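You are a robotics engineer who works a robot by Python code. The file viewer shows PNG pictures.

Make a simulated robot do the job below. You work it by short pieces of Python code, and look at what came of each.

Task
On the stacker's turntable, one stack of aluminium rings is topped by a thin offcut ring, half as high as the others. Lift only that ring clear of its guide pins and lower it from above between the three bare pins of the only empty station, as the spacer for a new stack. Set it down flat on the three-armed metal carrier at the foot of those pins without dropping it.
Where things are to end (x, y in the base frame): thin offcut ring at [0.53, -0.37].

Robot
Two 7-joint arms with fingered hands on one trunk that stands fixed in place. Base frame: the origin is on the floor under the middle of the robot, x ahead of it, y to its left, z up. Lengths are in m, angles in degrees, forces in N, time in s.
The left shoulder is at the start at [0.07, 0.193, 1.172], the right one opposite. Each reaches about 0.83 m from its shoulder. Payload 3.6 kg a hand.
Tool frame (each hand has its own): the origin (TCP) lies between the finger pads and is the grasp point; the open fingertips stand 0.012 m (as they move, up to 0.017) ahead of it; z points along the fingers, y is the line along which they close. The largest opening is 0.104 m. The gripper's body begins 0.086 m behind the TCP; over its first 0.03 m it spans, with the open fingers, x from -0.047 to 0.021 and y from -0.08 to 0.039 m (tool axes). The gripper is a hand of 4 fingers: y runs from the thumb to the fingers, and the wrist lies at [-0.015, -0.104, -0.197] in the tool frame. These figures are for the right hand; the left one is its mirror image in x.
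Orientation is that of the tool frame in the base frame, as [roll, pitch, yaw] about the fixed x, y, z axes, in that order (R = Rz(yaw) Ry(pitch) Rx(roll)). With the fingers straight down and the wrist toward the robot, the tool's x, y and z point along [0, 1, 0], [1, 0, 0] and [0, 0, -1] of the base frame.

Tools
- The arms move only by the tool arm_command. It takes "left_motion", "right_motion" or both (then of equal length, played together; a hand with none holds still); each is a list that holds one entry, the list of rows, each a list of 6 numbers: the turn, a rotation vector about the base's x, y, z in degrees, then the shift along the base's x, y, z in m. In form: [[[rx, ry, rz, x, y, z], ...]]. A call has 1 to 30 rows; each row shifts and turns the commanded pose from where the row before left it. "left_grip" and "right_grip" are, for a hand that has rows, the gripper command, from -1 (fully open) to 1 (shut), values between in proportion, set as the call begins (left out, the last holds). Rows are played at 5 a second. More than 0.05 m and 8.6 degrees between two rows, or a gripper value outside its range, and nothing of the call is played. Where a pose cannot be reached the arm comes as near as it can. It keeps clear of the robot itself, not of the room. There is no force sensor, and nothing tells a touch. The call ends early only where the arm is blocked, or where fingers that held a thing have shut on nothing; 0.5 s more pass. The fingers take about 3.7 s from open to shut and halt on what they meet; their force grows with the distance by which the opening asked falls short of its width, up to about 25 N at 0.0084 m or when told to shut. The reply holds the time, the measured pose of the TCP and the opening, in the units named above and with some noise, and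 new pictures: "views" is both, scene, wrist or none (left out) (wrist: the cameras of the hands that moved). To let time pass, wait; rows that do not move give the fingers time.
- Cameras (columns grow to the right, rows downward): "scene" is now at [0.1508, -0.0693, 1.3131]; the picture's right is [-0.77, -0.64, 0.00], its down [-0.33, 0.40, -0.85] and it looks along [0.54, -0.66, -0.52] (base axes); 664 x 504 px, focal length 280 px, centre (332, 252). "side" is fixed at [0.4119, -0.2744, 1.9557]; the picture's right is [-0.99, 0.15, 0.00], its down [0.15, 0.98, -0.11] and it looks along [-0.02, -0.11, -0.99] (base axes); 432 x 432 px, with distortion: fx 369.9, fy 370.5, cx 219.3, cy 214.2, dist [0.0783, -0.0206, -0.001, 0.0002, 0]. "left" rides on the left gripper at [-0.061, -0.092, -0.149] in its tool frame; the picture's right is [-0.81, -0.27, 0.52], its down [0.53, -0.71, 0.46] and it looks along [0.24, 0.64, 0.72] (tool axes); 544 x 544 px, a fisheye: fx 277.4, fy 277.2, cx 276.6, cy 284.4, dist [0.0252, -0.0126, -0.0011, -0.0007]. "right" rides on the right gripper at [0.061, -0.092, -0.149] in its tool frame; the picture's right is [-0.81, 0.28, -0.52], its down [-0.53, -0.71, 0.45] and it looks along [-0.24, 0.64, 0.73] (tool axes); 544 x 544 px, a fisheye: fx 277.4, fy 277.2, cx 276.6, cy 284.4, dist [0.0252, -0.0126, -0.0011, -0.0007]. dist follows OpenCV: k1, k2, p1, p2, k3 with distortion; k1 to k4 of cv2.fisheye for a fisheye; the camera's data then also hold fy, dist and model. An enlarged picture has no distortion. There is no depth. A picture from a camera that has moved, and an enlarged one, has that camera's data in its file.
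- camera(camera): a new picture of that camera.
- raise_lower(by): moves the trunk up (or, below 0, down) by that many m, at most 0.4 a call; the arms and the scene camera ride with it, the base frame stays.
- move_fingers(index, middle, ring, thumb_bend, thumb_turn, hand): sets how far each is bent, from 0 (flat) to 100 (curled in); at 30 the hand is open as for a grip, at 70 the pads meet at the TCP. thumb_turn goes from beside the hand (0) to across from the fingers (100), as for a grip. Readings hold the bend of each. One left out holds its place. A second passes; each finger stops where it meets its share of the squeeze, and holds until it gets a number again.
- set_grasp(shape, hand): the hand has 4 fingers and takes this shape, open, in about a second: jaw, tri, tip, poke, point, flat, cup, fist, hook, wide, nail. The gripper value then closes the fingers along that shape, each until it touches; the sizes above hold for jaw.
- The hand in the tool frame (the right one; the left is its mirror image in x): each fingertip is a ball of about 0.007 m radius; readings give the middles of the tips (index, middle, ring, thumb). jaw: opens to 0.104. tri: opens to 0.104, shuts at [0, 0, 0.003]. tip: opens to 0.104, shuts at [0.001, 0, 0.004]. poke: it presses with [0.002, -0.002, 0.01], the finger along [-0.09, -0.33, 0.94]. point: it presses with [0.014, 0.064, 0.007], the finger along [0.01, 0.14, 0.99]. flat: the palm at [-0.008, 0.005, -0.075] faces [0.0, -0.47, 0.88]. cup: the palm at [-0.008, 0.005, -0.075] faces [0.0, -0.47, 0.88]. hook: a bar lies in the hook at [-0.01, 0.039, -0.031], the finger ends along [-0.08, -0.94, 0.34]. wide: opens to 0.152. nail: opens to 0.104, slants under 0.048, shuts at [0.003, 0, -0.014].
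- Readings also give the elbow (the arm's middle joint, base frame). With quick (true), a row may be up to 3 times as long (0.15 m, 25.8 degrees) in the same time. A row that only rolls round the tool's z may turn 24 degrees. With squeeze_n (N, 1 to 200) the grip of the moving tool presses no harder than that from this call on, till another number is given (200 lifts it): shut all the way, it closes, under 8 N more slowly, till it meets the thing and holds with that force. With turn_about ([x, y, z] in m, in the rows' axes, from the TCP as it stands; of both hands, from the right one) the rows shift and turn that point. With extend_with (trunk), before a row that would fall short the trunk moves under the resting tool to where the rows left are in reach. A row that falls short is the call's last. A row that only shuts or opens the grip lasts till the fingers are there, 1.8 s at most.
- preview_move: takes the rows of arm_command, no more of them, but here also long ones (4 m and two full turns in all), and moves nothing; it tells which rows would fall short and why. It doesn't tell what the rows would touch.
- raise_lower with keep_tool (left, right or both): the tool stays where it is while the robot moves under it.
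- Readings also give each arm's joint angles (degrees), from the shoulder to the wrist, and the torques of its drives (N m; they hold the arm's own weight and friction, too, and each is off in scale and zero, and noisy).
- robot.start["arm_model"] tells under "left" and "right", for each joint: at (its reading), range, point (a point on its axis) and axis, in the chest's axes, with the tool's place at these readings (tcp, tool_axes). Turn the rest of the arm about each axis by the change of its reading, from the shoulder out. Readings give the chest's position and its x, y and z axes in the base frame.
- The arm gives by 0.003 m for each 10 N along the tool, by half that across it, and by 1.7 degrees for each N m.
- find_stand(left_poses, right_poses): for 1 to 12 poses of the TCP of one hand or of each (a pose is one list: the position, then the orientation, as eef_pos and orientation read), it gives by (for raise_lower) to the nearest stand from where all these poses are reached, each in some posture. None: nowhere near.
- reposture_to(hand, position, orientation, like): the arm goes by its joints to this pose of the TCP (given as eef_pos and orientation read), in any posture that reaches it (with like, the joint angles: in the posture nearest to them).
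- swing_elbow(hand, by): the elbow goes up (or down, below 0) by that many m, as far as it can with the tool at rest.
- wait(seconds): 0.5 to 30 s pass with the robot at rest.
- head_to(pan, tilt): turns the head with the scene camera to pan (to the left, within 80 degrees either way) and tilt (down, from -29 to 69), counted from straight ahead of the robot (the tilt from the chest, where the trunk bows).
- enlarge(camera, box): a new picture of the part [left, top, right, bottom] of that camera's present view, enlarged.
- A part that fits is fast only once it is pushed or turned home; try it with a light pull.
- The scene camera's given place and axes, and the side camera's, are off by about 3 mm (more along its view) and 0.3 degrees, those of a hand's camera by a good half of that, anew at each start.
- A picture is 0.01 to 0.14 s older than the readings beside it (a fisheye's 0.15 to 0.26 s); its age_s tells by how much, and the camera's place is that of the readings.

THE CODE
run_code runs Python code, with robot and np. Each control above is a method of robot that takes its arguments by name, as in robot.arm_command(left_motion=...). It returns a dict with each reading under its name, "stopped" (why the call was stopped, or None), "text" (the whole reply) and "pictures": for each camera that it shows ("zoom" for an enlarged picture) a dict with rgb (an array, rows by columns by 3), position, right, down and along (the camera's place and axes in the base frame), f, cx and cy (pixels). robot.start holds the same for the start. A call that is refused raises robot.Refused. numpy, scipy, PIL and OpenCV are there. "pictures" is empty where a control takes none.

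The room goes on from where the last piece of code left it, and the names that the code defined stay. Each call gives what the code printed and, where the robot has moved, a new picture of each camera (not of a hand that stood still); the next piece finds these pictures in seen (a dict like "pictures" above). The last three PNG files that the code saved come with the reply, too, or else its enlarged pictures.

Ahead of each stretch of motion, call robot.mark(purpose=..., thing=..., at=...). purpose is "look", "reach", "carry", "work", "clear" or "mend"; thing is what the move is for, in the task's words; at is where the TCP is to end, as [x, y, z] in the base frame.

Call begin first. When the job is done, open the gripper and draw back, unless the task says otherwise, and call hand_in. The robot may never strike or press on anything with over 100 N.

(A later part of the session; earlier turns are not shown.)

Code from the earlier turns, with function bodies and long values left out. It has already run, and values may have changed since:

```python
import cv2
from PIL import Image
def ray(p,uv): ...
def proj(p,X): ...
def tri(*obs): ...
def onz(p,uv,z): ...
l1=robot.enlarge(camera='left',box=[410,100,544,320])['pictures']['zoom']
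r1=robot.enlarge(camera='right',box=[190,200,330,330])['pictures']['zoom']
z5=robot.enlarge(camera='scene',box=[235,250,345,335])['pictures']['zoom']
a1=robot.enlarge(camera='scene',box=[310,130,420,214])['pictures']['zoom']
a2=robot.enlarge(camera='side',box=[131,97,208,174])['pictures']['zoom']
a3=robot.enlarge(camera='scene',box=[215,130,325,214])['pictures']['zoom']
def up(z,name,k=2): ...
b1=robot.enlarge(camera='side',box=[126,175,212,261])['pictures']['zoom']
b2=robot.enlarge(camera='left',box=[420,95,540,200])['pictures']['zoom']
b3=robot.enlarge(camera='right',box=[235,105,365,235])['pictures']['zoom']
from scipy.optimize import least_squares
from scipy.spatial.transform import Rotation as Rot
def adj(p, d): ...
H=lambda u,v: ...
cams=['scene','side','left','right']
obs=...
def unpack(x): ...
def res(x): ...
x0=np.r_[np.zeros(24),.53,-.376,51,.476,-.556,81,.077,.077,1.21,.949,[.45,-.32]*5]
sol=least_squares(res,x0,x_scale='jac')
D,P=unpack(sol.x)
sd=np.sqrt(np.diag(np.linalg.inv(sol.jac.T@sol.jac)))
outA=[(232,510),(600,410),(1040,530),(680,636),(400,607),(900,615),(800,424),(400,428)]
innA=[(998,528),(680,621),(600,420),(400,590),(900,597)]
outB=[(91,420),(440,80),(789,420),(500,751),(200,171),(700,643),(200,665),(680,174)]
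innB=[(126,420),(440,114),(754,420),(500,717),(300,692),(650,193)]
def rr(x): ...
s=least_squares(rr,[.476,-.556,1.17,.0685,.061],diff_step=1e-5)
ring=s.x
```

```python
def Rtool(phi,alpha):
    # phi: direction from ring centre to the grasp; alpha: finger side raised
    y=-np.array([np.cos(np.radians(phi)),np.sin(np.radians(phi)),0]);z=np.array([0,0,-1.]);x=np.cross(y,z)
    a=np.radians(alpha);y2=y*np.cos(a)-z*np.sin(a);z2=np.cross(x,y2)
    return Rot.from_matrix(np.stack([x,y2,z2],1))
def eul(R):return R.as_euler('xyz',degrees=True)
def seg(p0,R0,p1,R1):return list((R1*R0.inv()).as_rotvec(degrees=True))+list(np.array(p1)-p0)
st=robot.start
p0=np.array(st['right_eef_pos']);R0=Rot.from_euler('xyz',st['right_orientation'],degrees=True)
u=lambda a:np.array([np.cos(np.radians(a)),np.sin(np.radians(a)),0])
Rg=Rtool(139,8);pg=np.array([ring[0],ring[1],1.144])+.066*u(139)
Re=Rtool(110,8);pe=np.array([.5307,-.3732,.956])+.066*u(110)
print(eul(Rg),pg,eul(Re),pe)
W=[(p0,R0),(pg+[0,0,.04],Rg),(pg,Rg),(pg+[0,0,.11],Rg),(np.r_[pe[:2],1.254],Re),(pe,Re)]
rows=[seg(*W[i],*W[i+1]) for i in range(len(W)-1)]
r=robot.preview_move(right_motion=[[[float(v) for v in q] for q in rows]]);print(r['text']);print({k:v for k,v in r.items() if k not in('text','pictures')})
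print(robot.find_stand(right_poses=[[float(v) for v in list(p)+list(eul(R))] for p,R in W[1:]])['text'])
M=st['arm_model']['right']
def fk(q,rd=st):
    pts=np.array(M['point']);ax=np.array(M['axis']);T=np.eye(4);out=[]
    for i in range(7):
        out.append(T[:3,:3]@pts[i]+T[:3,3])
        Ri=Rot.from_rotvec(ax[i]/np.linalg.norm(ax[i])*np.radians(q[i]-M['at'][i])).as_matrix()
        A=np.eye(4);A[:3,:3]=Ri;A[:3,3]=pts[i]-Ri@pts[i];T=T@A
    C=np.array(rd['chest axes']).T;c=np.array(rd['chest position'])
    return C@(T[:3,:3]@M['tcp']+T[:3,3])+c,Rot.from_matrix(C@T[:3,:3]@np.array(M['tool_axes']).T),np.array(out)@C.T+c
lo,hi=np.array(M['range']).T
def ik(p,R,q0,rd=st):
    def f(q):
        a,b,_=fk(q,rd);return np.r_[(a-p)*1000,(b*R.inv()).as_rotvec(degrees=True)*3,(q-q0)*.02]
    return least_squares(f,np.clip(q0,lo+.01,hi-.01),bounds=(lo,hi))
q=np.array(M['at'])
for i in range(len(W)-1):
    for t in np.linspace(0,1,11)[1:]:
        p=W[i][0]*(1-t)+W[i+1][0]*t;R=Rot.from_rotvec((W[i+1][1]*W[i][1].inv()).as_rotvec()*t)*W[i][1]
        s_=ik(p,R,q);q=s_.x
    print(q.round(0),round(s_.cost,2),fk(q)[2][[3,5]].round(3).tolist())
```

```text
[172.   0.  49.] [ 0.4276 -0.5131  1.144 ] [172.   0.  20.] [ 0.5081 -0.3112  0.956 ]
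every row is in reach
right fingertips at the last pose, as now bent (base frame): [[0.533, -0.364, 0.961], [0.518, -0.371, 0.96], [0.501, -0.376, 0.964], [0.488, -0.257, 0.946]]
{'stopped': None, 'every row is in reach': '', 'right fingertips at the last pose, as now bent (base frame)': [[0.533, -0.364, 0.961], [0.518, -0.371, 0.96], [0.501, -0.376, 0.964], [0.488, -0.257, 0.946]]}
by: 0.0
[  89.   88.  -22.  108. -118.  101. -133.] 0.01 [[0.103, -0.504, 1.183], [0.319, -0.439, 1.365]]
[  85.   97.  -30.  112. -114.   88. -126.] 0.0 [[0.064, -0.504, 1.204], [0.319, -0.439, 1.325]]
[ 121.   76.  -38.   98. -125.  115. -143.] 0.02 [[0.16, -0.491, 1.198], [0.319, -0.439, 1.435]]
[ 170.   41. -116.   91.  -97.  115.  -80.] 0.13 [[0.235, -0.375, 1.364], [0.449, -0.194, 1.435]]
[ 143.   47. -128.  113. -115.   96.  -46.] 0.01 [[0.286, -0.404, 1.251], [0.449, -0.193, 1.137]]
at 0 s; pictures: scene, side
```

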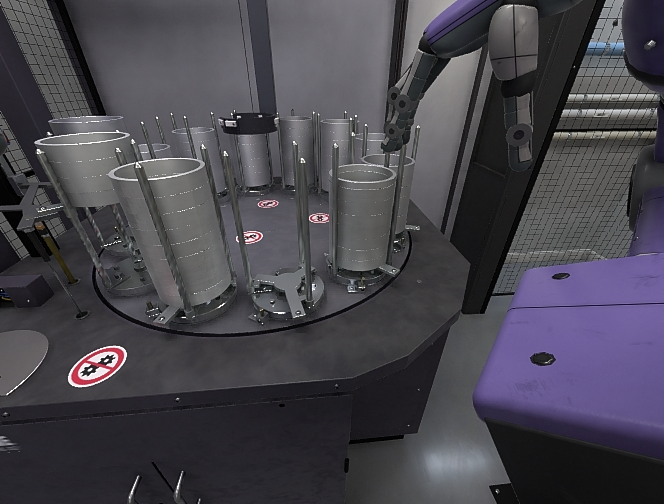

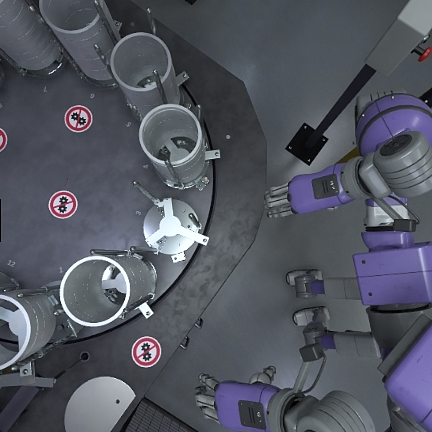

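```python
Ec=np.array([.5307,-.3732,0]);Sc=np.array([.4764,-.5547,0]);Nc=np.array([.6685,-.2433,0])
pins=[c+.077*u(a+k) for c,a in((Ec,51),(Sc,82),(Nc,21)) for k in(0,120,240)]
def clear(J):
    m=9
    for a,b in((2,3),(3,4),(4,5)):
        for t in np.linspace(0,1,10):
            X=J[a]*(1-t)+J[b]*t
            for pn in pins:m=min(m,np.hypot(np.linalg.norm(X[:2]-pn[:2]),max(0,X[2]-1.215)))
    return m
def family(p,R,q0,rd=st):
    out=[];q=np.array(q0,float)
    for j3 in range(-145,-30,10):
        def f(q):
            a,b,_=fk(q,rd);return np.r_[(a-p)*1000,(b*R.inv()).as_rotvec(degrees=True)*3,q[2]-j3]
        s_=least_squares(f,q,max_nfev=25)
        if s_.cost<.1:
            q=s_.x;J=fk(q,rd)[2];out.append((round(min((q-lo).min(),(hi-q).min())),q.round(0).tolist(),J[3].round(2).tolist(),round(clear(J),3)))
    return out
for dz in (0,.1):
  rd=dict(st);rd['chest position']=np.array(st['chest position'])+[0,0,dz]
  for al in (0,8):
    for z in (1.235,1.1,.956):
        F=family(np.r_[pe[:2],z],Rtool(112,al),[150,45,-128,105,-110,100,-55],rd)
        ok=[f for f in F if f[0]>=0]
        print(dz,al,z,max(F) if F else None,len(ok),min([f[3] for f in ok]) if ok else None)
```

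```text
0 0 1.235 (1, [169.0, 44.0, -115.0, 90.0, -93.0, 112.0, -82.0], [0.23, -0.39, 1.35], np.float64(0.218)) 1 0.218
0 0 1.1 (10, [155.0, 52.0, -115.0, 106.0, -101.0, 105.0, -67.0], [0.25, -0.42, 1.29], np.float64(0.124)) 5 0.107
0 0 0.956 (22, [142.0, 52.0, -125.0, 111.0, -112.0, 92.0, -54.0], [0.27, -0.42, 1.24], np.float64(0.084)) 8 0.082
0 8 1.235 (1, [168.0, 43.0, -115.0, 95.0, -98.0, 114.0, -78.0], [0.24, -0.39, 1.35], np.float64(0.217)) 1 0.217
0 8 1.1 (9, [161.0, 47.0, -125.0, 110.0, -103.0, 103.0, -61.0], [0.25, -0.4, 1.32], np.float64(0.139)) 4 0.118
0 8 0.956 (17, [140.0, 49.0, -125.0, 114.0, -118.0, 98.0, -48.0], [0.28, -0.41, 1.24], np.float64(0.093)) 7 0.092
0.1 0 1.235 (8, [159.0, 50.0, -115.0, 103.0, -98.0, 107.0, -70.0], [0.24, -0.42, 1.41], np.float64(0.233)) 3 0.221
0.1 0 1.1 (21, [149.0, 52.0, -125.0, 111.0, -107.0, 94.0, -57.0], [0.26, -0.42, 1.37], np.float64(0.139)) 7 0.11
0.1 0 0.956 (25, [120.0, 52.0, -115.0, 107.0, -126.0, 90.0, -50.0], [0.28, -0.42, 1.27], np.float64(0.079)) 11 0.078
0.1 8 1.235 (5, [165.0, 46.0, -125.0, 107.0, -100.0, 104.0, -65.0], [0.24, -0.4, 1.43], np.float64(0.242)) 2 0.23
0.1 8 1.1 (15, [147.0, 49.0, -125.0, 114.0, -113.0, 100.0, -52.0], [0.27, -0.41, 1.36], np.float64(0.143)) 6 0.116
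0.1 8 0.956 (22, [125.0, 46.0, -125.0, 108.0, -128.0, 92.0, -42.0], [0.3, -0.4, 1.28], np.float64(0.087)) 10 0.087
at 0 s; pictures: none, as the robot has not moved
```

```python
fl=lambda rows:[[[float(v) for v in q] for q in rows]]
for ph,al,z in((110,8,1.28),(110,8,1.32),(110,20,1.245),(102,8,1.245),(110,0,1.245)):
    W=[(p0,R0),(pg+[0,0,.04],Rg),(pg,Rg),(pg+[0,0,.10],Rg),(np.r_[pe[:2],z],Rtool(ph,al))]
    r=robot.preview_move(right_motion=fl([seg(*W[i],*W[i+1]) for i in range(len(W)-1)]));print(ph,al,z,r['text'])
```

```text
110 8 1.28 every row is in reach
right fingertips at the last pose, as now bent (base frame): [[0.533, -0.364, 1.285], [0.518, -0.371, 1.284], [0.501, -0.376, 1.288], [0.488, -0.257, 1.27]]
110 8 1.32 every row is in reach
right fingertips at the last pose, as now bent (base frame): [[0.533, -0.364, 1.325], [0.518, -0.371, 1.324], [0.501, -0.376, 1.328], [0.488, -0.257, 1.31]]
110 20 1.245 every row is in reach
right fingertips at the last pose, as now bent (base frame): [[0.532, -0.362, 1.262], [0.517, -0.369, 1.262], [0.5, -0.373, 1.265], [0.489, -0.26, 1.223]]
102 8 1.245 every row is in reach
right fingertips at the last pose, as now bent (base frame): [[0.526, -0.367, 1.25], [0.509, -0.372, 1.249], [0.492, -0.375, 1.253], [0.496, -0.255, 1.235]]
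110 0 1.245 every row is in reach
right fingertips at the last pose, as now bent (base frame): [[0.533, -0.364, 1.242], [0.518, -0.371, 1.241], [0.502, -0.377, 1.245], [0.488, -0.256, 1.243]]
at 0 s; pictures: scene, side
```

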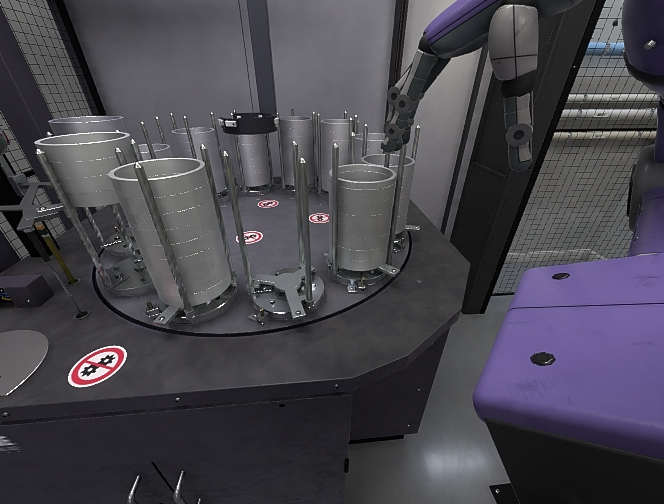

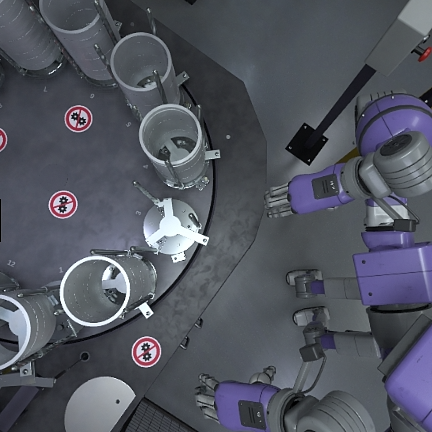

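```python
cur=[p0.copy(),R0]
def show(r):
    for k in ('stopped','t','right_eef_pos','right_orientation','right_finger_gap','right_bend','right_fingertips','right_joint angles','right_joint torques','right_elbow','chest position'):print(k,r.get(k))
def play(poses,**kw):
    global last
    rows=[];a=cur
    for p,R in poses:
        rows.append(seg(a[0],a[1],p,R));a=[np.array(p,float),R]
    r=robot.arm_command(right_motion=fl(rows),**kw);cur[:]=a;last=r
    return r
def line(p,R,n,a=None,ease=True):
    a=a or cur;out=[]
    for t in np.linspace(0,1,n+1)[1:]:
        s=t*t*(3-2*t) if ease else t
        out.append((a[0]*(1-s)+np.array(p)*s,Rot.from_rotvec((R*a[1].inv()).as_rotvec()*s)*a[1]))
    return out
robot.mark(purpose='reach',thing='thin offcut ring',at=[float(v) for v in pg])
r=robot.set_grasp(shape='tri',hand='right');show(r)
r=play(line(pg+[0,0,.028],Rg,14),right_grip=0.45);print(r['text']);print(cur[0],eul(cur[1]))
```

```text
stopped None
t 0.9
right_eef_pos [0.2454, -0.3406, 1.2544]
right_orientation [179.9, 0.0, 90.1]
right_finger_gap 0.1023
right_bend [31.0, 30.0, 92.0, 30.0, 97.0]
right_fingertips [[0.0094, 0.0584, 0.0037], [-0.0094, 0.0587, 0.0036], [-0.0252, -0.0069, -0.0498], [0.0001, -0.0594, 0.0026]]
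right_joint angles [84.8, 96.7, 15.0, 124.4, -63.1, 114.1, -140.0]
right_joint torques [1.42, 6.29, 2.81, -2.89, -0.35, -0.5, 0.05]
right_elbow [0.0474, -0.5016, 1.2198]
chest position [0.0514, 0.0002, 1.1803]
t: 4.2
left_eef_pos: [0.414, -0.0666, 1.2879]
left_orientation: [-179.9, 0.1, 90.1]
left_finger_gap: 0.1039
left_shape: jaw
left_bend: [30.0, 30.0, 30.0, 30.0, 97.0]
left_fingertips: [[-0.0067, 0.0577, 0.003], [0.0108, 0.0597, 0.0041], [0.0283, 0.0597, 0.0011], [-0.0001, -0.059, 0.0028]]
left_joint angles: [159.4, 10.2, -76.5, 90.5, 94.8, -104.2, 81.6]
left_joint torques: [10.81, 2.28, 3.47, -2.05, -0.65, 0.08, 0.16]
left_elbow: [0.2978, 0.2182, 1.3842]
right_eef_pos: [0.4274, -0.5147, 1.1724]
right_orientation: [172.3, -0.1, 49.0]
right_finger_gap: 0.0278
right_shape: tri
right_bend: [59.0, 59.0, 95.0, 59.0, 100.0]
right_fingertips: [[0.0088, 0.0219, 0.0048], [-0.0091, 0.0216, 0.0035], [-0.0246, -0.0069, -0.0548], [-0.0002, -0.0217, 0.0038]]
right_joint angles: [83.2, 91.4, -20.4, 109.2, -115.5, 96.6, -130.4]
right_joint torques: [6.37, 7.62, 6.8, -0.53, -0.55, -0.45, 0.03]
right_elbow: [0.0864, -0.5046, 1.1926]
right joints allow a turn about the tool's z of: [20.0, -30.0]
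trunk travel left (down, up): [-0.405, 0.131]
chest position: [0.0514, 0.0002, 1.1807]
chest axes: [[0.8844, 0.0, -0.4667], [0.0, 1.0, 0.0], [0.4667, 0.0, 0.8844]]
head pan, tilt: [-50.5, 31.4]
[ 0.4276 -0.5131  1.172 ] [172.   0.  49.]
at 4 s; pictures: scene, right, side
```

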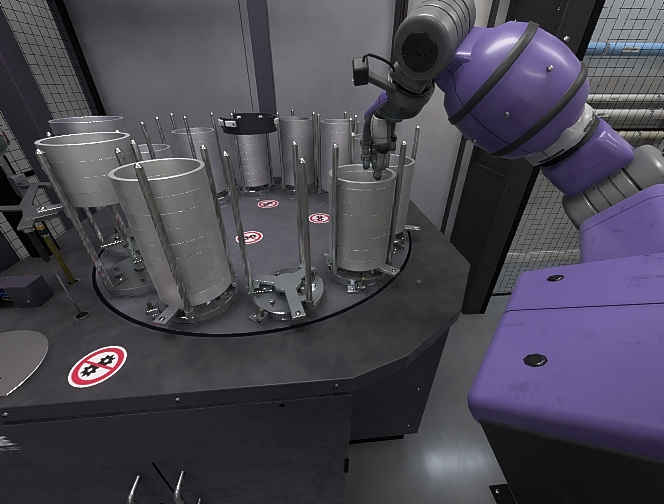

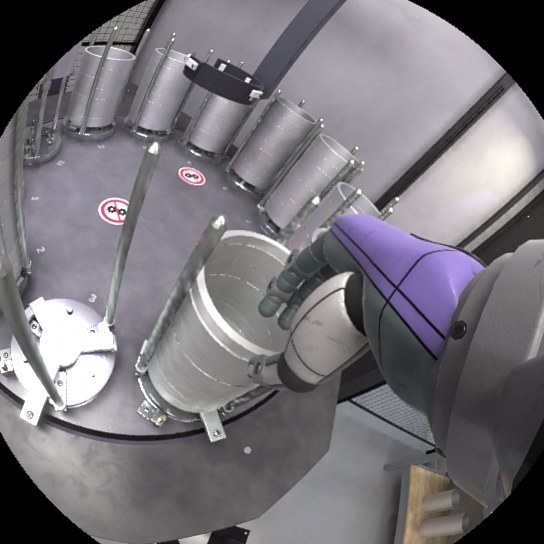

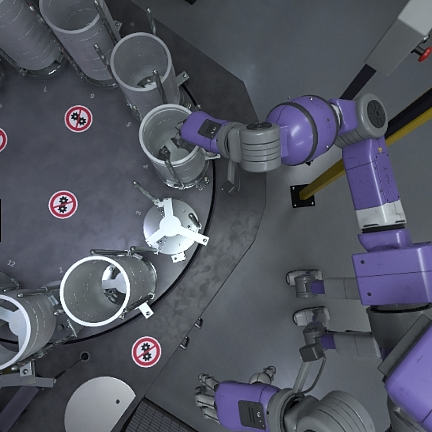

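```python
c1r=robot.enlarge(camera='right',box=[170,205,360,395]);c1=c1r['pictures']['zoom'];print(c1r['text'])
c2=robot.enlarge(camera='scene',box=[320,125,430,209])['pictures']['zoom']
c3=robot.enlarge(camera='right',box=[10,280,170,440])['pictures']['zoom']
def circ(c,R,n=(0,0,1),N=90):
    n=np.array(n,float);n/=np.linalg.norm(n);a=np.cross([0,1,0],n);a/=np.linalg.norm(a);b=np.cross(n,a);t=np.linspace(0,2*np.pi,N,endpoint=False)
    return np.array(c)+R*(np.outer(np.cos(t),a)+np.outer(np.sin(t),b))
def tips(r):
    return np.array(r['right_eef_pos'])+Rot.from_euler('xyz',r['right_orientation'],degrees=True).apply(r['right_fingertips'])
def over(z,cam,sets,name,k=2):
    im=cv2.resize(z['rgb'],None,fx=k,fy=k,interpolation=cv2.INTER_CUBIC)
    for X,col in sets:
        for uu in proj(adj(z,D[cam]),X):
            if abs(uu).max()<5000:cv2.circle(im,(int(round(uu[0]*k)),int(round(uu[1]*k))),2,col,-1)
    Image.fromarray(im).save(name)
sets=[(circ(ring[:3],ring[3]),(255,0,0)),(circ(ring[:3],ring[4]),(255,0,0)),(tips(last),(0,255,0)),(np.array(list(P.values())),(0,0,255))]
over(c1,'right',sets,'c1.png');over(c2,'scene',sets,'c2.png');over(c3,'right',sets,'c3.png')
print(c1['position'],seen['right']['position'],c3['position'])
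```

```text
2.61 times; it has an f, cx and cy of its own
[ 0.3842 -0.3954  1.3093] [ 0.3842 -0.3954  1.3093] [ 0.3842 -0.3954  1.3093]
at 4 s; pictures: c1.png, c2.png, c3.png
```

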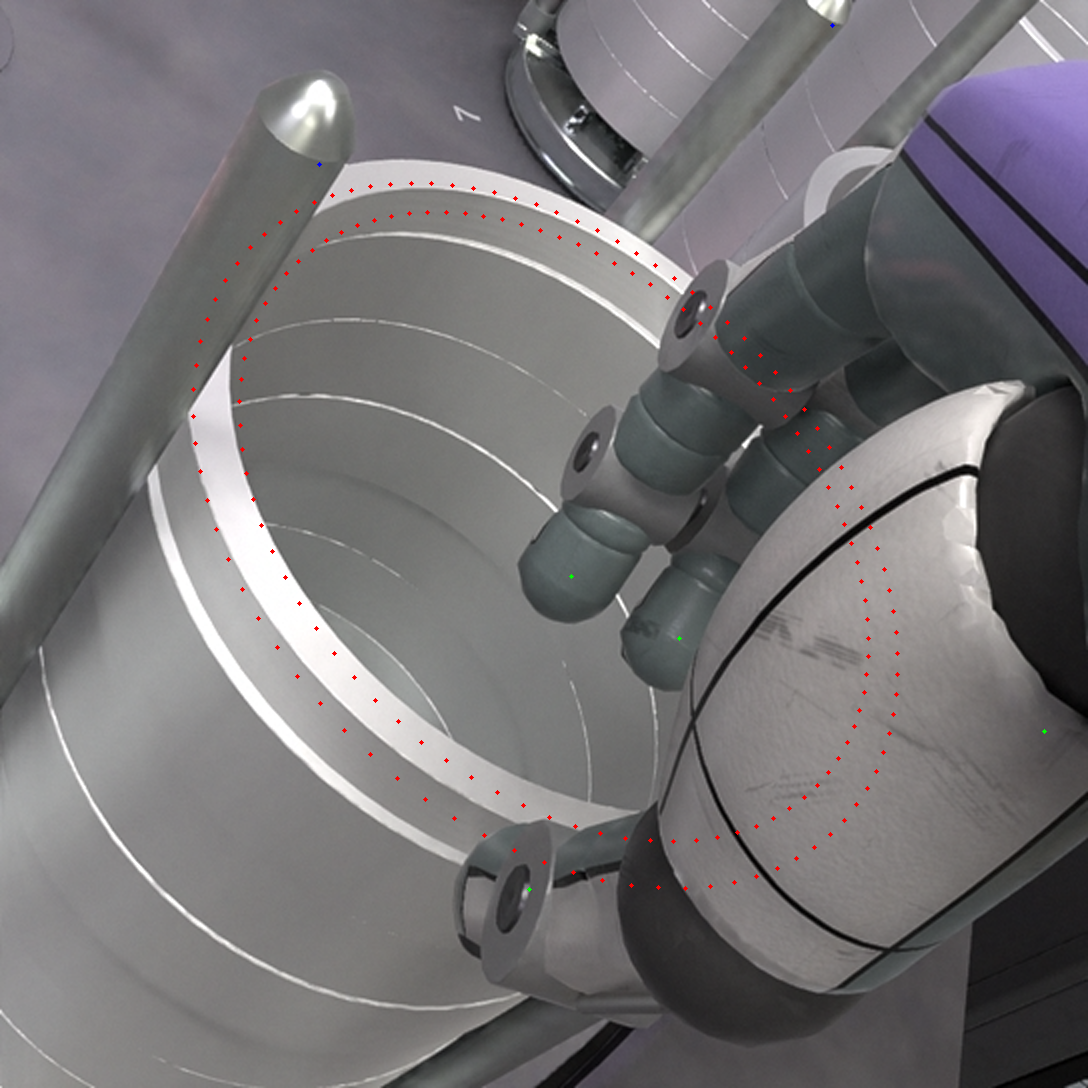

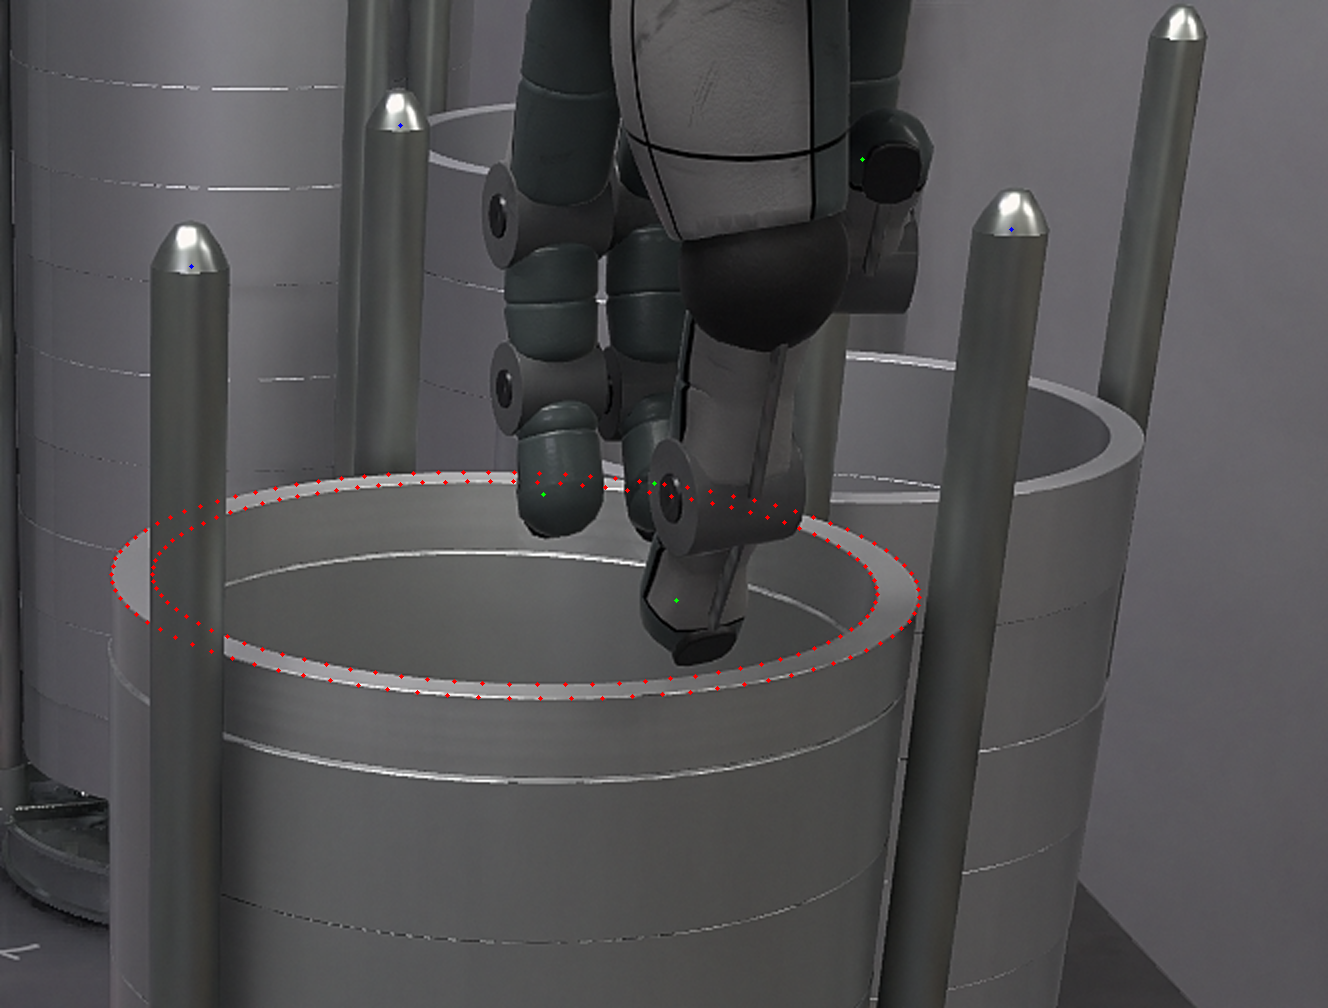

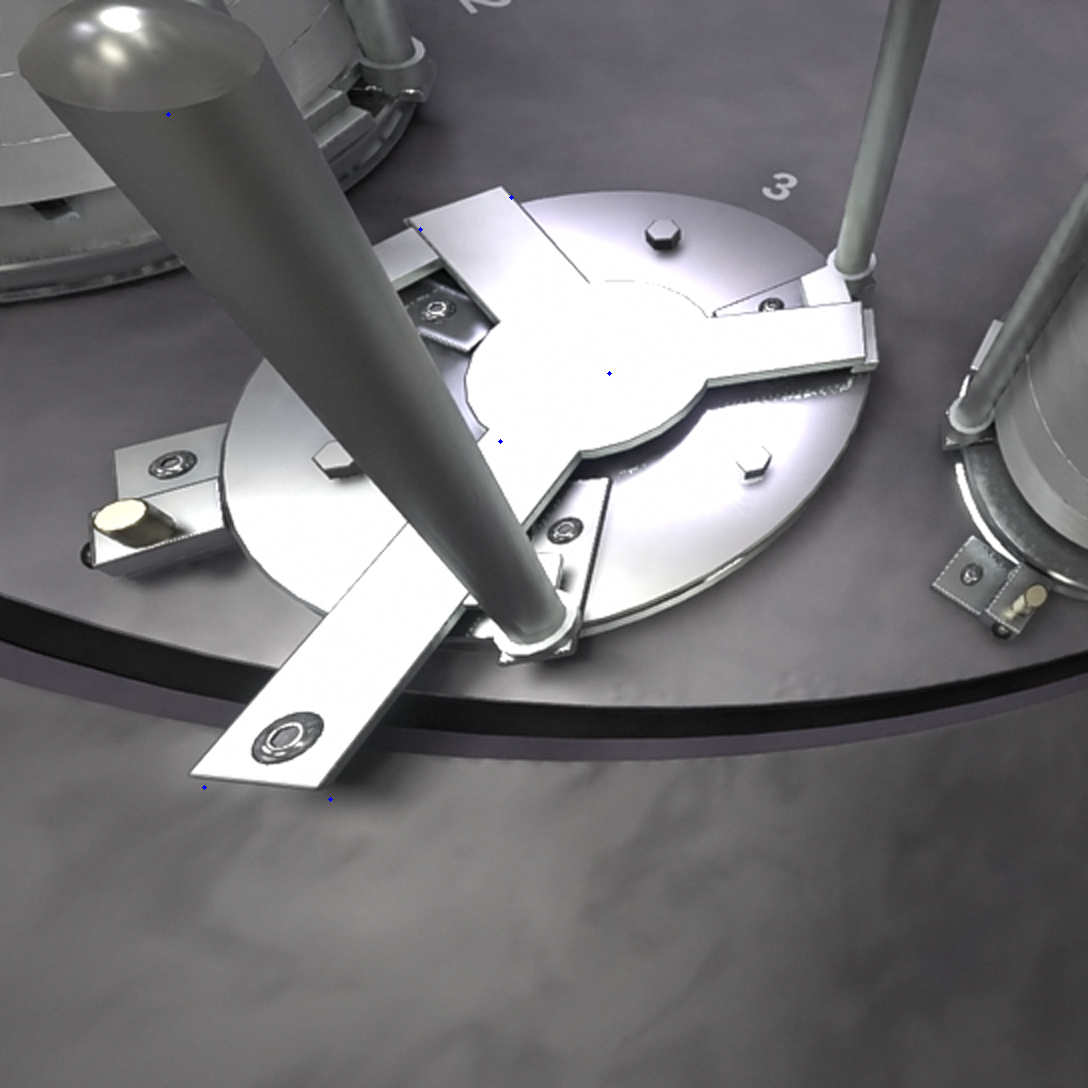

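```python
T1=tips(last)
obs+=[('right',c1,'SC',H(304,122)),('right',c3,'EB',H(142,50)),('right',c3,'k0',H(319,786)),('right',c3,'k1',H(190,774)),('right',c3,'k2',H(502,187)),('right',c3,'k3',H(409,218)),('right',c3,'k4',H(488,430)),
('scene',c2,'SC',H(190,266)),('scene',c2,'SA',H(398,126)),('scene',c2,'SB',H(1010,229))]
anch=[('right',c1,T1[0],H(568,572)),('right',c1,T1[1],H(671,640)),('scene',c2,T1[0],H(558,495)),('scene',c2,T1[3],H(692,600))]
edges=[('scene',a1,0,outA),('scene',a1,1,innA),('side',a2,0,outB),('side',a2,1,innB),
('right',c1,0,[(400,160),(550,196),(650,257),(192,430),(240,570),(330,688),(450,785)]),('right',c1,1,[(400,189),(550,222),(231,380),(262,520),(350,650),(450,737),(590,803)])]
from scipy.ndimage import gaussian_filter,map_coordinates
def snap(z,uv,w=2.5):
    g=z['rgb'].mean(2);gx=gaussian_filter(g,.8,order=(0,1));gy=gaussian_filter(g,.8,order=(1,0))
    G=lambda a,q:map_coordinates(a,[q[:,1]-.5,q[:,0]-.5],order=3)
    q=np.array([uv]);n=np.r_[G(gaussian_filter(g,1.5,order=(0,1)),q),G(gaussian_filter(g,1.5,order=(1,0)),q)];n/=np.linalg.norm(n)
    t=np.arange(-w,w,.05);q=np.array(uv)+np.outer(t,n);m=G(gx,q)*n[0]+G(gy,q)*n[1]
    return q[np.argmax(m)]
edges=[(c,z,k,[snap(z,H(*p)) for p in pts]) for c,z,k,pts in edges]
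def raycirc(o,d,c,n,R):
    # signed distance between a ray and a circle
    X=o+d*((c-o)@n)/(d@n);v=X-c;rad=np.linalg.norm(v);e=v/rad;t=np.cross(n,e);m=np.cross(t,d);m/=np.linalg.norm(m)
    return (rad-R)*abs(e@m)
def res2(x):
    D,P=unpack(x);r=list(res(x[:44]))
    for c,p,X,uv in anch:
        o,d=ray(adj(p,D[c]),uv);v=X-o;r+=list((v-d*(v@d))/.0005)
    for c,z,k,pts in edges:
        q=adj(z,D[c])
        for uv in pts:r.append(raycirc(*ray(q,uv),x[44:47],np.array([0,0,1.]),x[47+k])/.0004)
    return np.array(r)
sol=least_squares(res2,np.r_[sol.x[:44],ring],x_scale='jac',loss='soft_l1',f_scale=2);D,P=unpack(sol.x);ring=sol.x[44:]
sd=np.sqrt(np.diag(np.linalg.inv(sol.jac.T@sol.jac)))
print(sol.cost,sol.x[24:34],sd[24:34],ring,sd[44:]);print(D)
print(np.linalg.norm(sol.fun[:3*len(obs)].reshape(-1,3),axis=1).round(1),sol.fun[3*len(obs):].round(1))
sets=[(circ(ring[:3],ring[3]),(255,0,0)),(circ(ring[:3],ring[4]),(255,0,0)),(circ(ring[:3]-[0,0,.0135],ring[3]),(255,255,0)),(tips(last),(0,255,0)),(np.array(list(P.values())),(0,0,255))]
over(c1,'right',sets,'c1.png');over(c2,'scene',sets,'c2.png')
```

```text
60.309622497292835 [ 0.5354 -0.3748 51.0642  0.4817 -0.5573 82.5436  0.0775  0.0773  1.2063  0.9428] [0.0006 0.0006 0.1201 0.0005 0.0007 0.1312 0.0002 0.0002 0.0004 0.0007] [ 0.4828 -0.5593  1.1445  0.0698  0.0629] [0.0005 0.0007 0.0005 0.0002 0.0002]
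{'scene': array([-0.0053,  0.003 ,  0.0044, -0.0007, -0.0037, -0.0029]), 'side': array([-0.0012,  0.0004,  0.0007,  0.0003, -0.0019, -0.0009]), 'left': array([ 0.0004, -0.0028, -0.0004, -0.002 ,  0.0039, -0.0042]), 'right': array([ 0.0017,  0.0025,  0.0009,  0.0066, -0.0021,  0.0001])}
[0.2 0.3 1.4 0.3 0.3 0.5 0.4 0.2 0.3 0.7 0.2 2.6 0.8 1.1 1.5 1.3 5.  0.5 1.9 2.1 1.  0.9 1.7 1.2 0.7 0.9 0.2 1.  1.8 1.1 1.  1.2 1.1 1.  2.  0.9 2.8
 1.1 0.7 0.6 0.8 0.8 0.  0.3 0.2] [-2.6  1.5  1.1 -0.2 -0.9 -0.7 -0.6  0.2  0.2  0.1 -0.5 -0.2  0.3 -2.4 -0.2 -0.8  1.6 -1.7  1.4  2.1  0.4  2.7 -0.9  0.1  0.7  1.2 -0.7  1.  -0.4
  0.8 -0.7 -0.4 -0.1 -0.6 -0.3 -0.3  0.2  0.  -0.1  0.5  0.3  0.6  0.6  0.1 -0.1 -0.2 -0.8 -0.3  0.  -0.2 -0.3 -0.1  0.2 -0.1  0.1 -0.  -0.   0.1
 -0.   0.6  0.6  0.3  0.5  0.9  1.2 -3.1 -0.8 -0.1  0.1  0.1  0.3 -0.3 -0.4 -0.4 -0.3 -0.9 -0. ]
at 4 s; pictures: c1.png, c2.png
```

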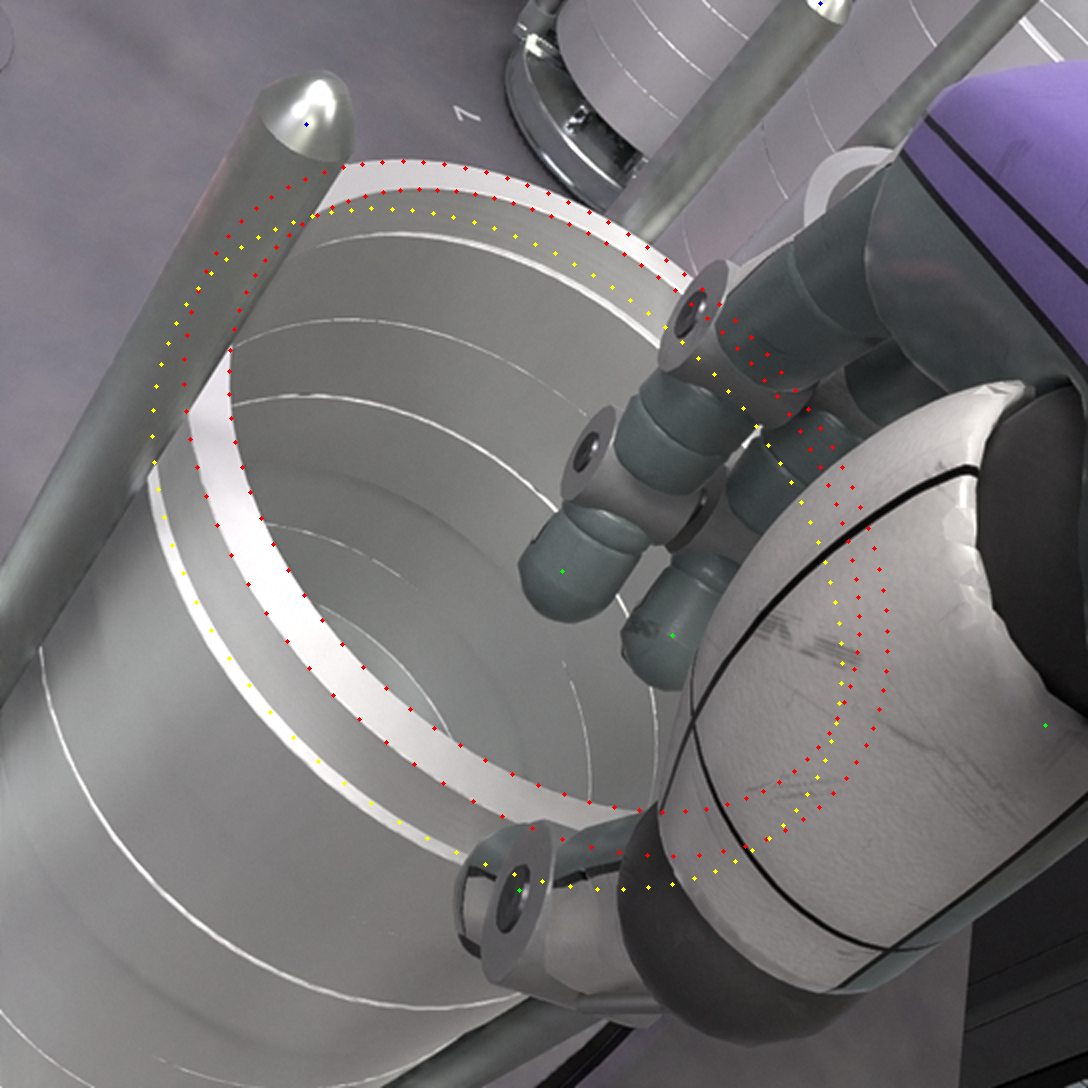

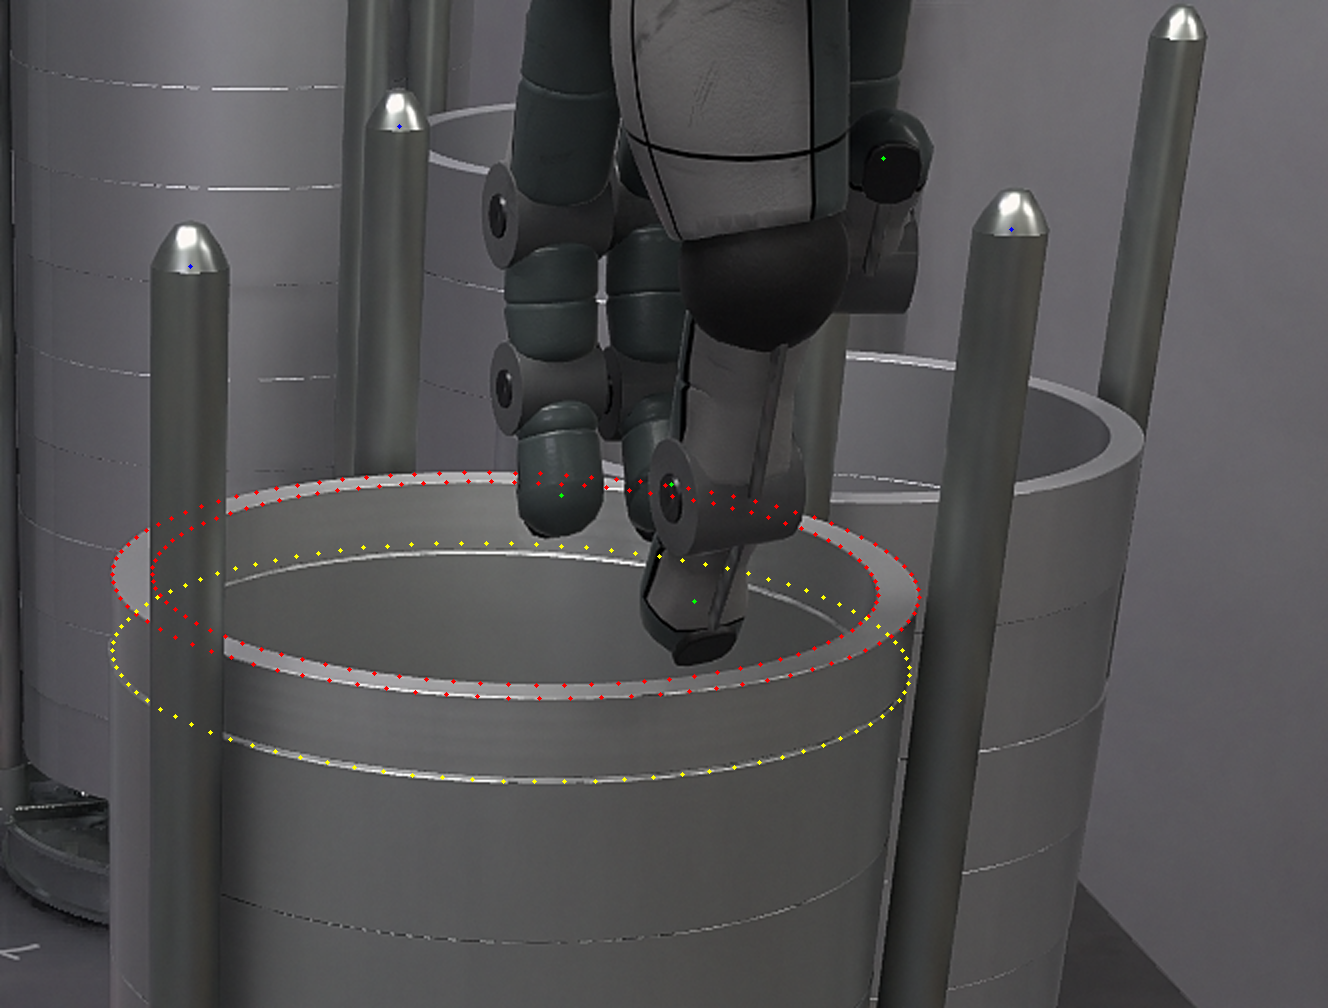

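```python
pg=np.array([ring[0],ring[1],1.1418])+.067*u(139)
robot.mark(purpose='reach',thing='thin offcut ring',at=[float(v) for v in pg])
r=play(line(pg,Rg,5),right_grip=0.6);show(r);print(pg,tips(r))
c1=robot.enlarge(camera='right',box=[170,205,360,395])['pictures']['zoom']
c2=robot.enlarge(camera='scene',box=[320,125,430,209])['pictures']['zoom']
sets=[(circ(ring[:3],ring[3]),(255,0,0)),(circ(ring[:3],ring[4]),(255,0,0)),(tips(last),(0,255,0)),(np.array(list(P.values())),(0,0,255))]
over(c1,'right',sets,'c1.png');over(c2,'scene',sets,'c2.png')
```

```text
stopped None
t 5.6
right_eef_pos [0.4316, -0.5163, 1.1424]
right_orientation [172.3, 0.0, 48.9]
right_finger_gap 0.019
right_bend [62.0, 62.0, 95.0, 64.0, 100.0]
right_fingertips [[0.0075, 0.0172, 0.0033], [-0.0086, 0.0173, 0.0039], [-0.0246, -0.0069, -0.0548], [0.0004, -0.018, 0.0034]]
right_joint angles [80.1, 97.2, -26.9, 111.5, -113.6, 86.8, -125.8]
right_joint torques [5.31, 8.68, 7.06, -0.55, -0.52, -0.53, 0.07]
right_elbow [0.0645, -0.5008, 1.2094]
chest position [0.0512, 0.0002, 1.1807]
[ 0.4322 -0.5153  1.1418] [[ 0.4497 -0.5221  1.1414]
 [ 0.4393 -0.5344  1.1409]
 [ 0.4047 -0.5255  1.1958]
 [ 0.4188 -0.5046  1.1366]]
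at 6 s; pictures: scene, right, side, c1.png, c2.png
```

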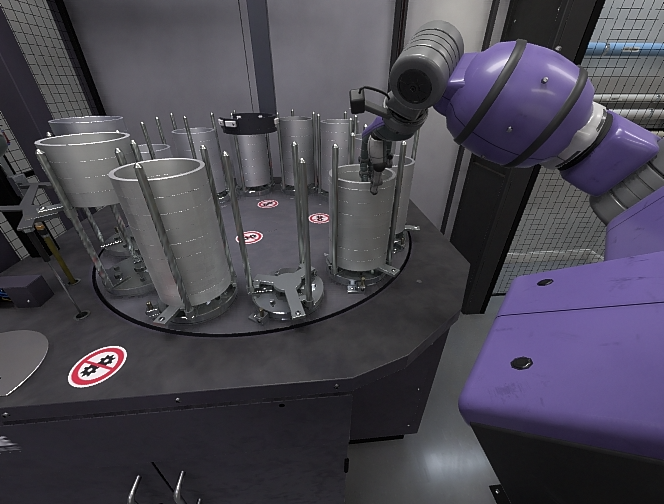

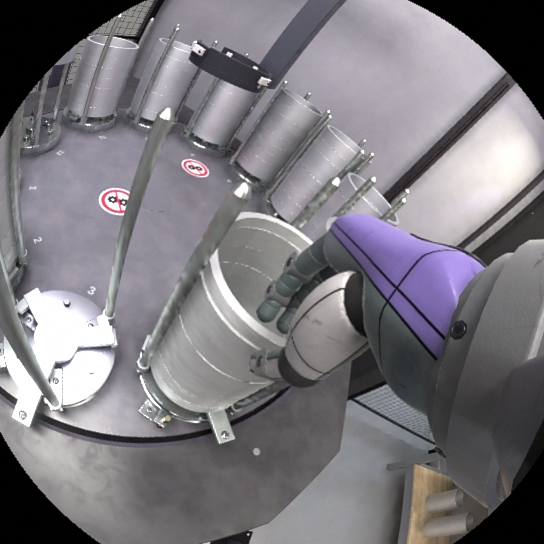

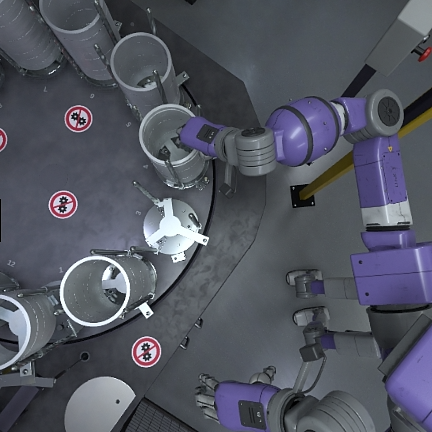

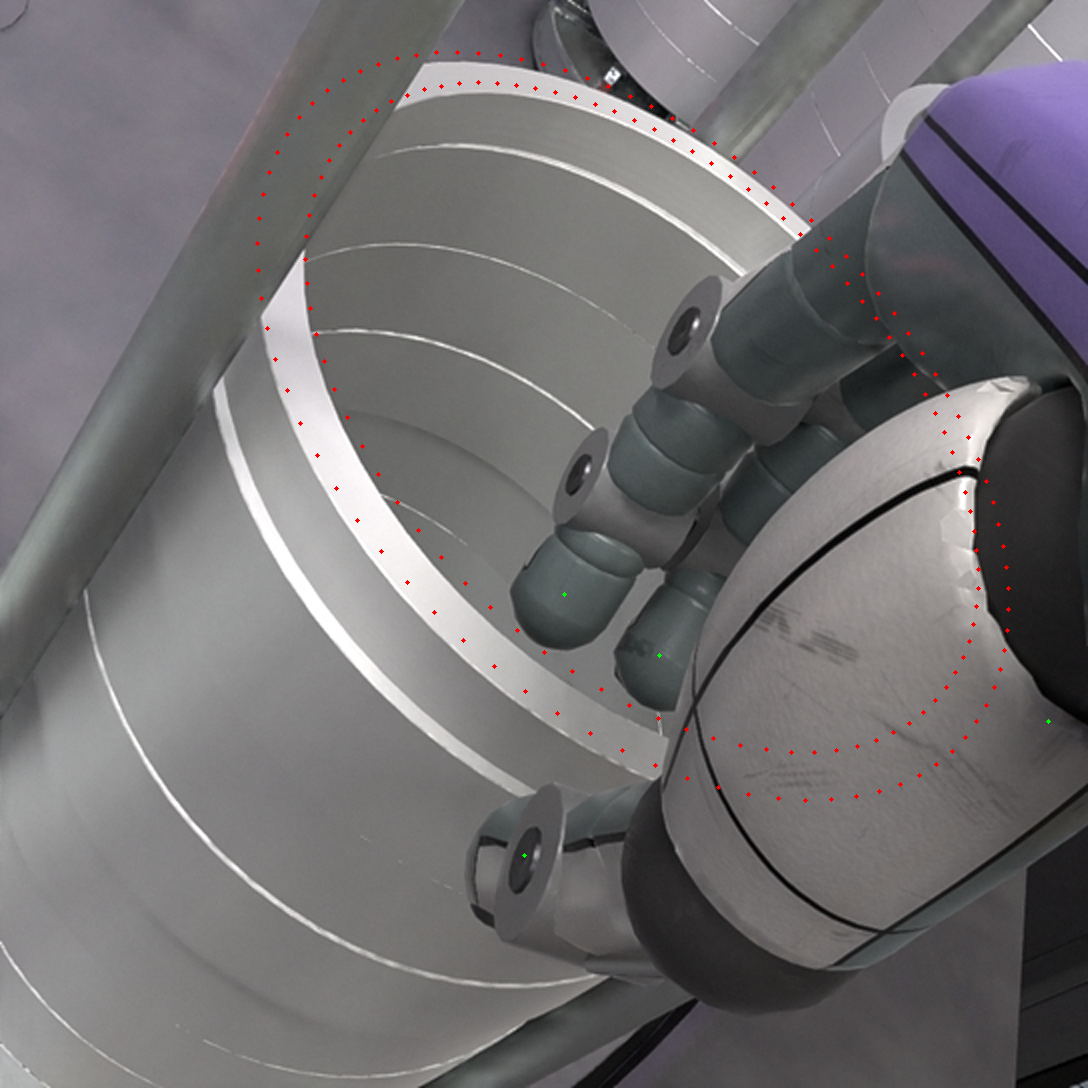

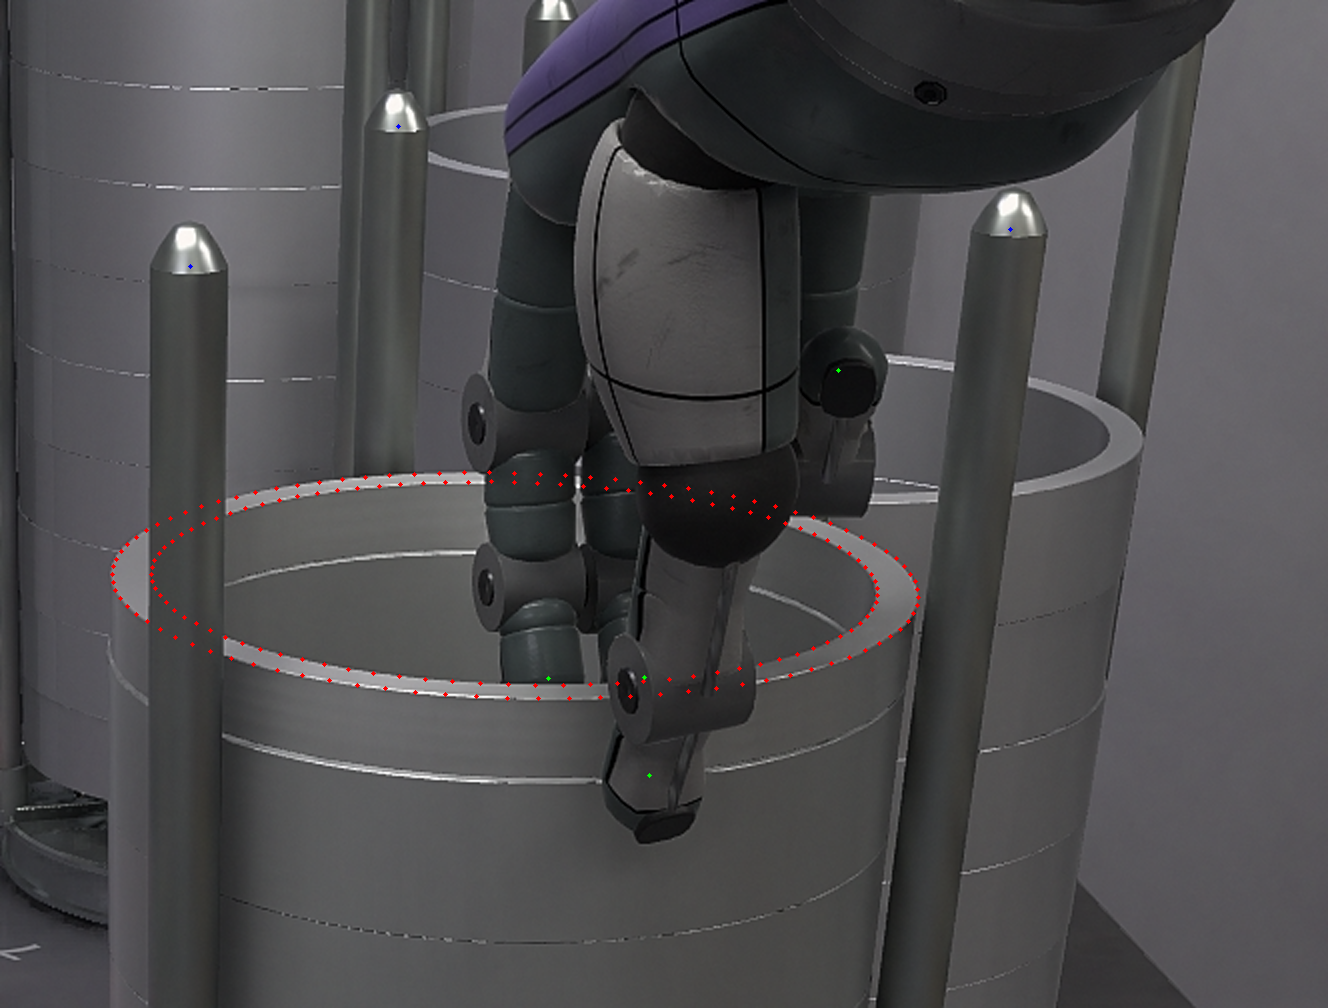

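```python
def fitring(E,c0,n0=(0,0,1),free=True,hh=.0135):
    # E: list of (cam,picture,kind,points); kind 0 top outer,1 top inner,2 bottom outer,3 bottom inner
    def f(x):
        n=np.array([x[3],x[4],1.]);n/=np.linalg.norm(n);r=[]
        for c,z,k,pts in E:
            q=adj(z,D[c])
            for uv in pts:r.append(raycirc(*ray(q,uv),x[:3]-n*hh*(k>1),n,ring[3+k%2])/.0002)
        return np.r_[r,(x[3:]-np.array(n0[:2])/n0[2])/(.3 if free else .004)]
    s=least_squares(f,np.r_[c0,n0[0],n0[1]],loss='soft_l1',x_scale='jac')
    n=np.array([s.x[3],s.x[4],1.]);n/=np.linalg.norm(n)
    return s.x[:3],n,s.fun.round(1)
S=lambda z,pts:[snap(z,H(*p)) for p in pts]
E=[('right',c1,0,S(c1,[(480,62),(600,91),(700,143),(780,202),(266,350),(305,455),(380,565),(480,668),(600,751)])),('right',c1,1,S(c1,[(480,93),(600,118),(700,166),(305,290),(335,400),(400,522),(500,637),(620,719)]))]
for fr in (False,True):
    c,n,e=fitring(E,ring[:3],free=fr);print(c,n,e)
    T=tips(last)-c;print('depth',T@n,'radius',np.linalg.norm(T-np.outer(T@n,n),axis=1),'centre in tool',Rg.inv().apply(c-last['right_eef_pos']))
```

```text
[ 0.4809 -0.5588  1.1439] [0.0004 0.0025 1.    ] [ 0.1  0.7  0.5  0.4 -0.1  0.4  0.5  0.4 -0.3 -0.3 -0.8 -0.8 -0.  -0.2 -0.2 -0.  -0.4  0.1  0.6]
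depth [-0.0024 -0.003   0.0519 -0.0072] radius [0.0481 0.0483 0.0831 0.0825] centre in tool [0.0003 0.0647 0.0076]
[ 0.4812 -0.5591  1.1435] [-0.0008  0.0047  1.    ] [ 0.3  0.6  0.3  0.2 -0.1  0.3  0.4  0.4 -0.1 -0.1 -0.9 -1.   0.  -0.3 -0.4 -0.1 -0.3 -0.   0. ]
depth [-0.0019 -0.0025  0.0525 -0.0066] radius [0.0486 0.0487 0.0834 0.083 ] centre in tool [0.0002 0.0651 0.008 ]
at 6 s; pictures: none, as the robot has not moved
```

```python
pg=pg+[0,0,-.0024]+.0006*u(139)
robot.mark(purpose='reach',thing='thin offcut ring',at=[float(v) for v in pg])
r=play([(pg,Rg)]);print(r['right_eef_pos'])
r=play([(pg,Rg)],right_grip=1);show(r);print(pg,tips(r))
def look(box2=[320,125,430,209]):
    global c1,c2
    c1=robot.enlarge(camera='right',box=[170,205,360,395])['pictures']['zoom']
    c2=robot.enlarge(camera='scene',box=box2)['pictures']['zoom']
look()
sets=[(circ(ring[:3],ring[3]),(255,0,0)),(circ(ring[:3],ring[4]),(255,0,0)),(tips(last),(0,255,0)),(np.array(list(P.values())),(0,0,255))]
over(c1,'right',sets,'c1.png');over(c2,'scene',sets,'c2.png')
```

```text
[0.4325, -0.5161, 1.1387]
stopped None
t 7.8
right_eef_pos [0.4323, -0.5158, 1.1387]
right_orientation [172.3, -0.1, 48.8]
right_finger_gap 0.0021
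right_bend [70.0, 70.0, 99.0, 67.0, 100.0]
right_fingertips [[0.0061, 0.0072, 0.0035], [-0.009, 0.0057, 0.0043], [-0.0255, -0.0069, -0.0608], [-0.0003, -0.0099, 0.0022]]
right_joint angles [80.0, 97.6, -27.4, 111.7, -113.5, 86.2, -125.5]
right_joint torques [5.54, 8.52, 6.91, -0.61, -0.61, -0.33, 0.08]
right_elbow [0.0644, -0.5039, 1.2122]
chest position [0.0513, 0.0003, 1.1807]
[ 0.4318 -0.515   1.1394] [[ 0.442  -0.5162  1.1362]
 [ 0.4311 -0.5267  1.1352]
 [ 0.4042 -0.5252  1.198 ]
 [ 0.4249 -0.5098  1.1352]]
at 8 s; pictures: scene, right, side, c1.png, c2.png
```

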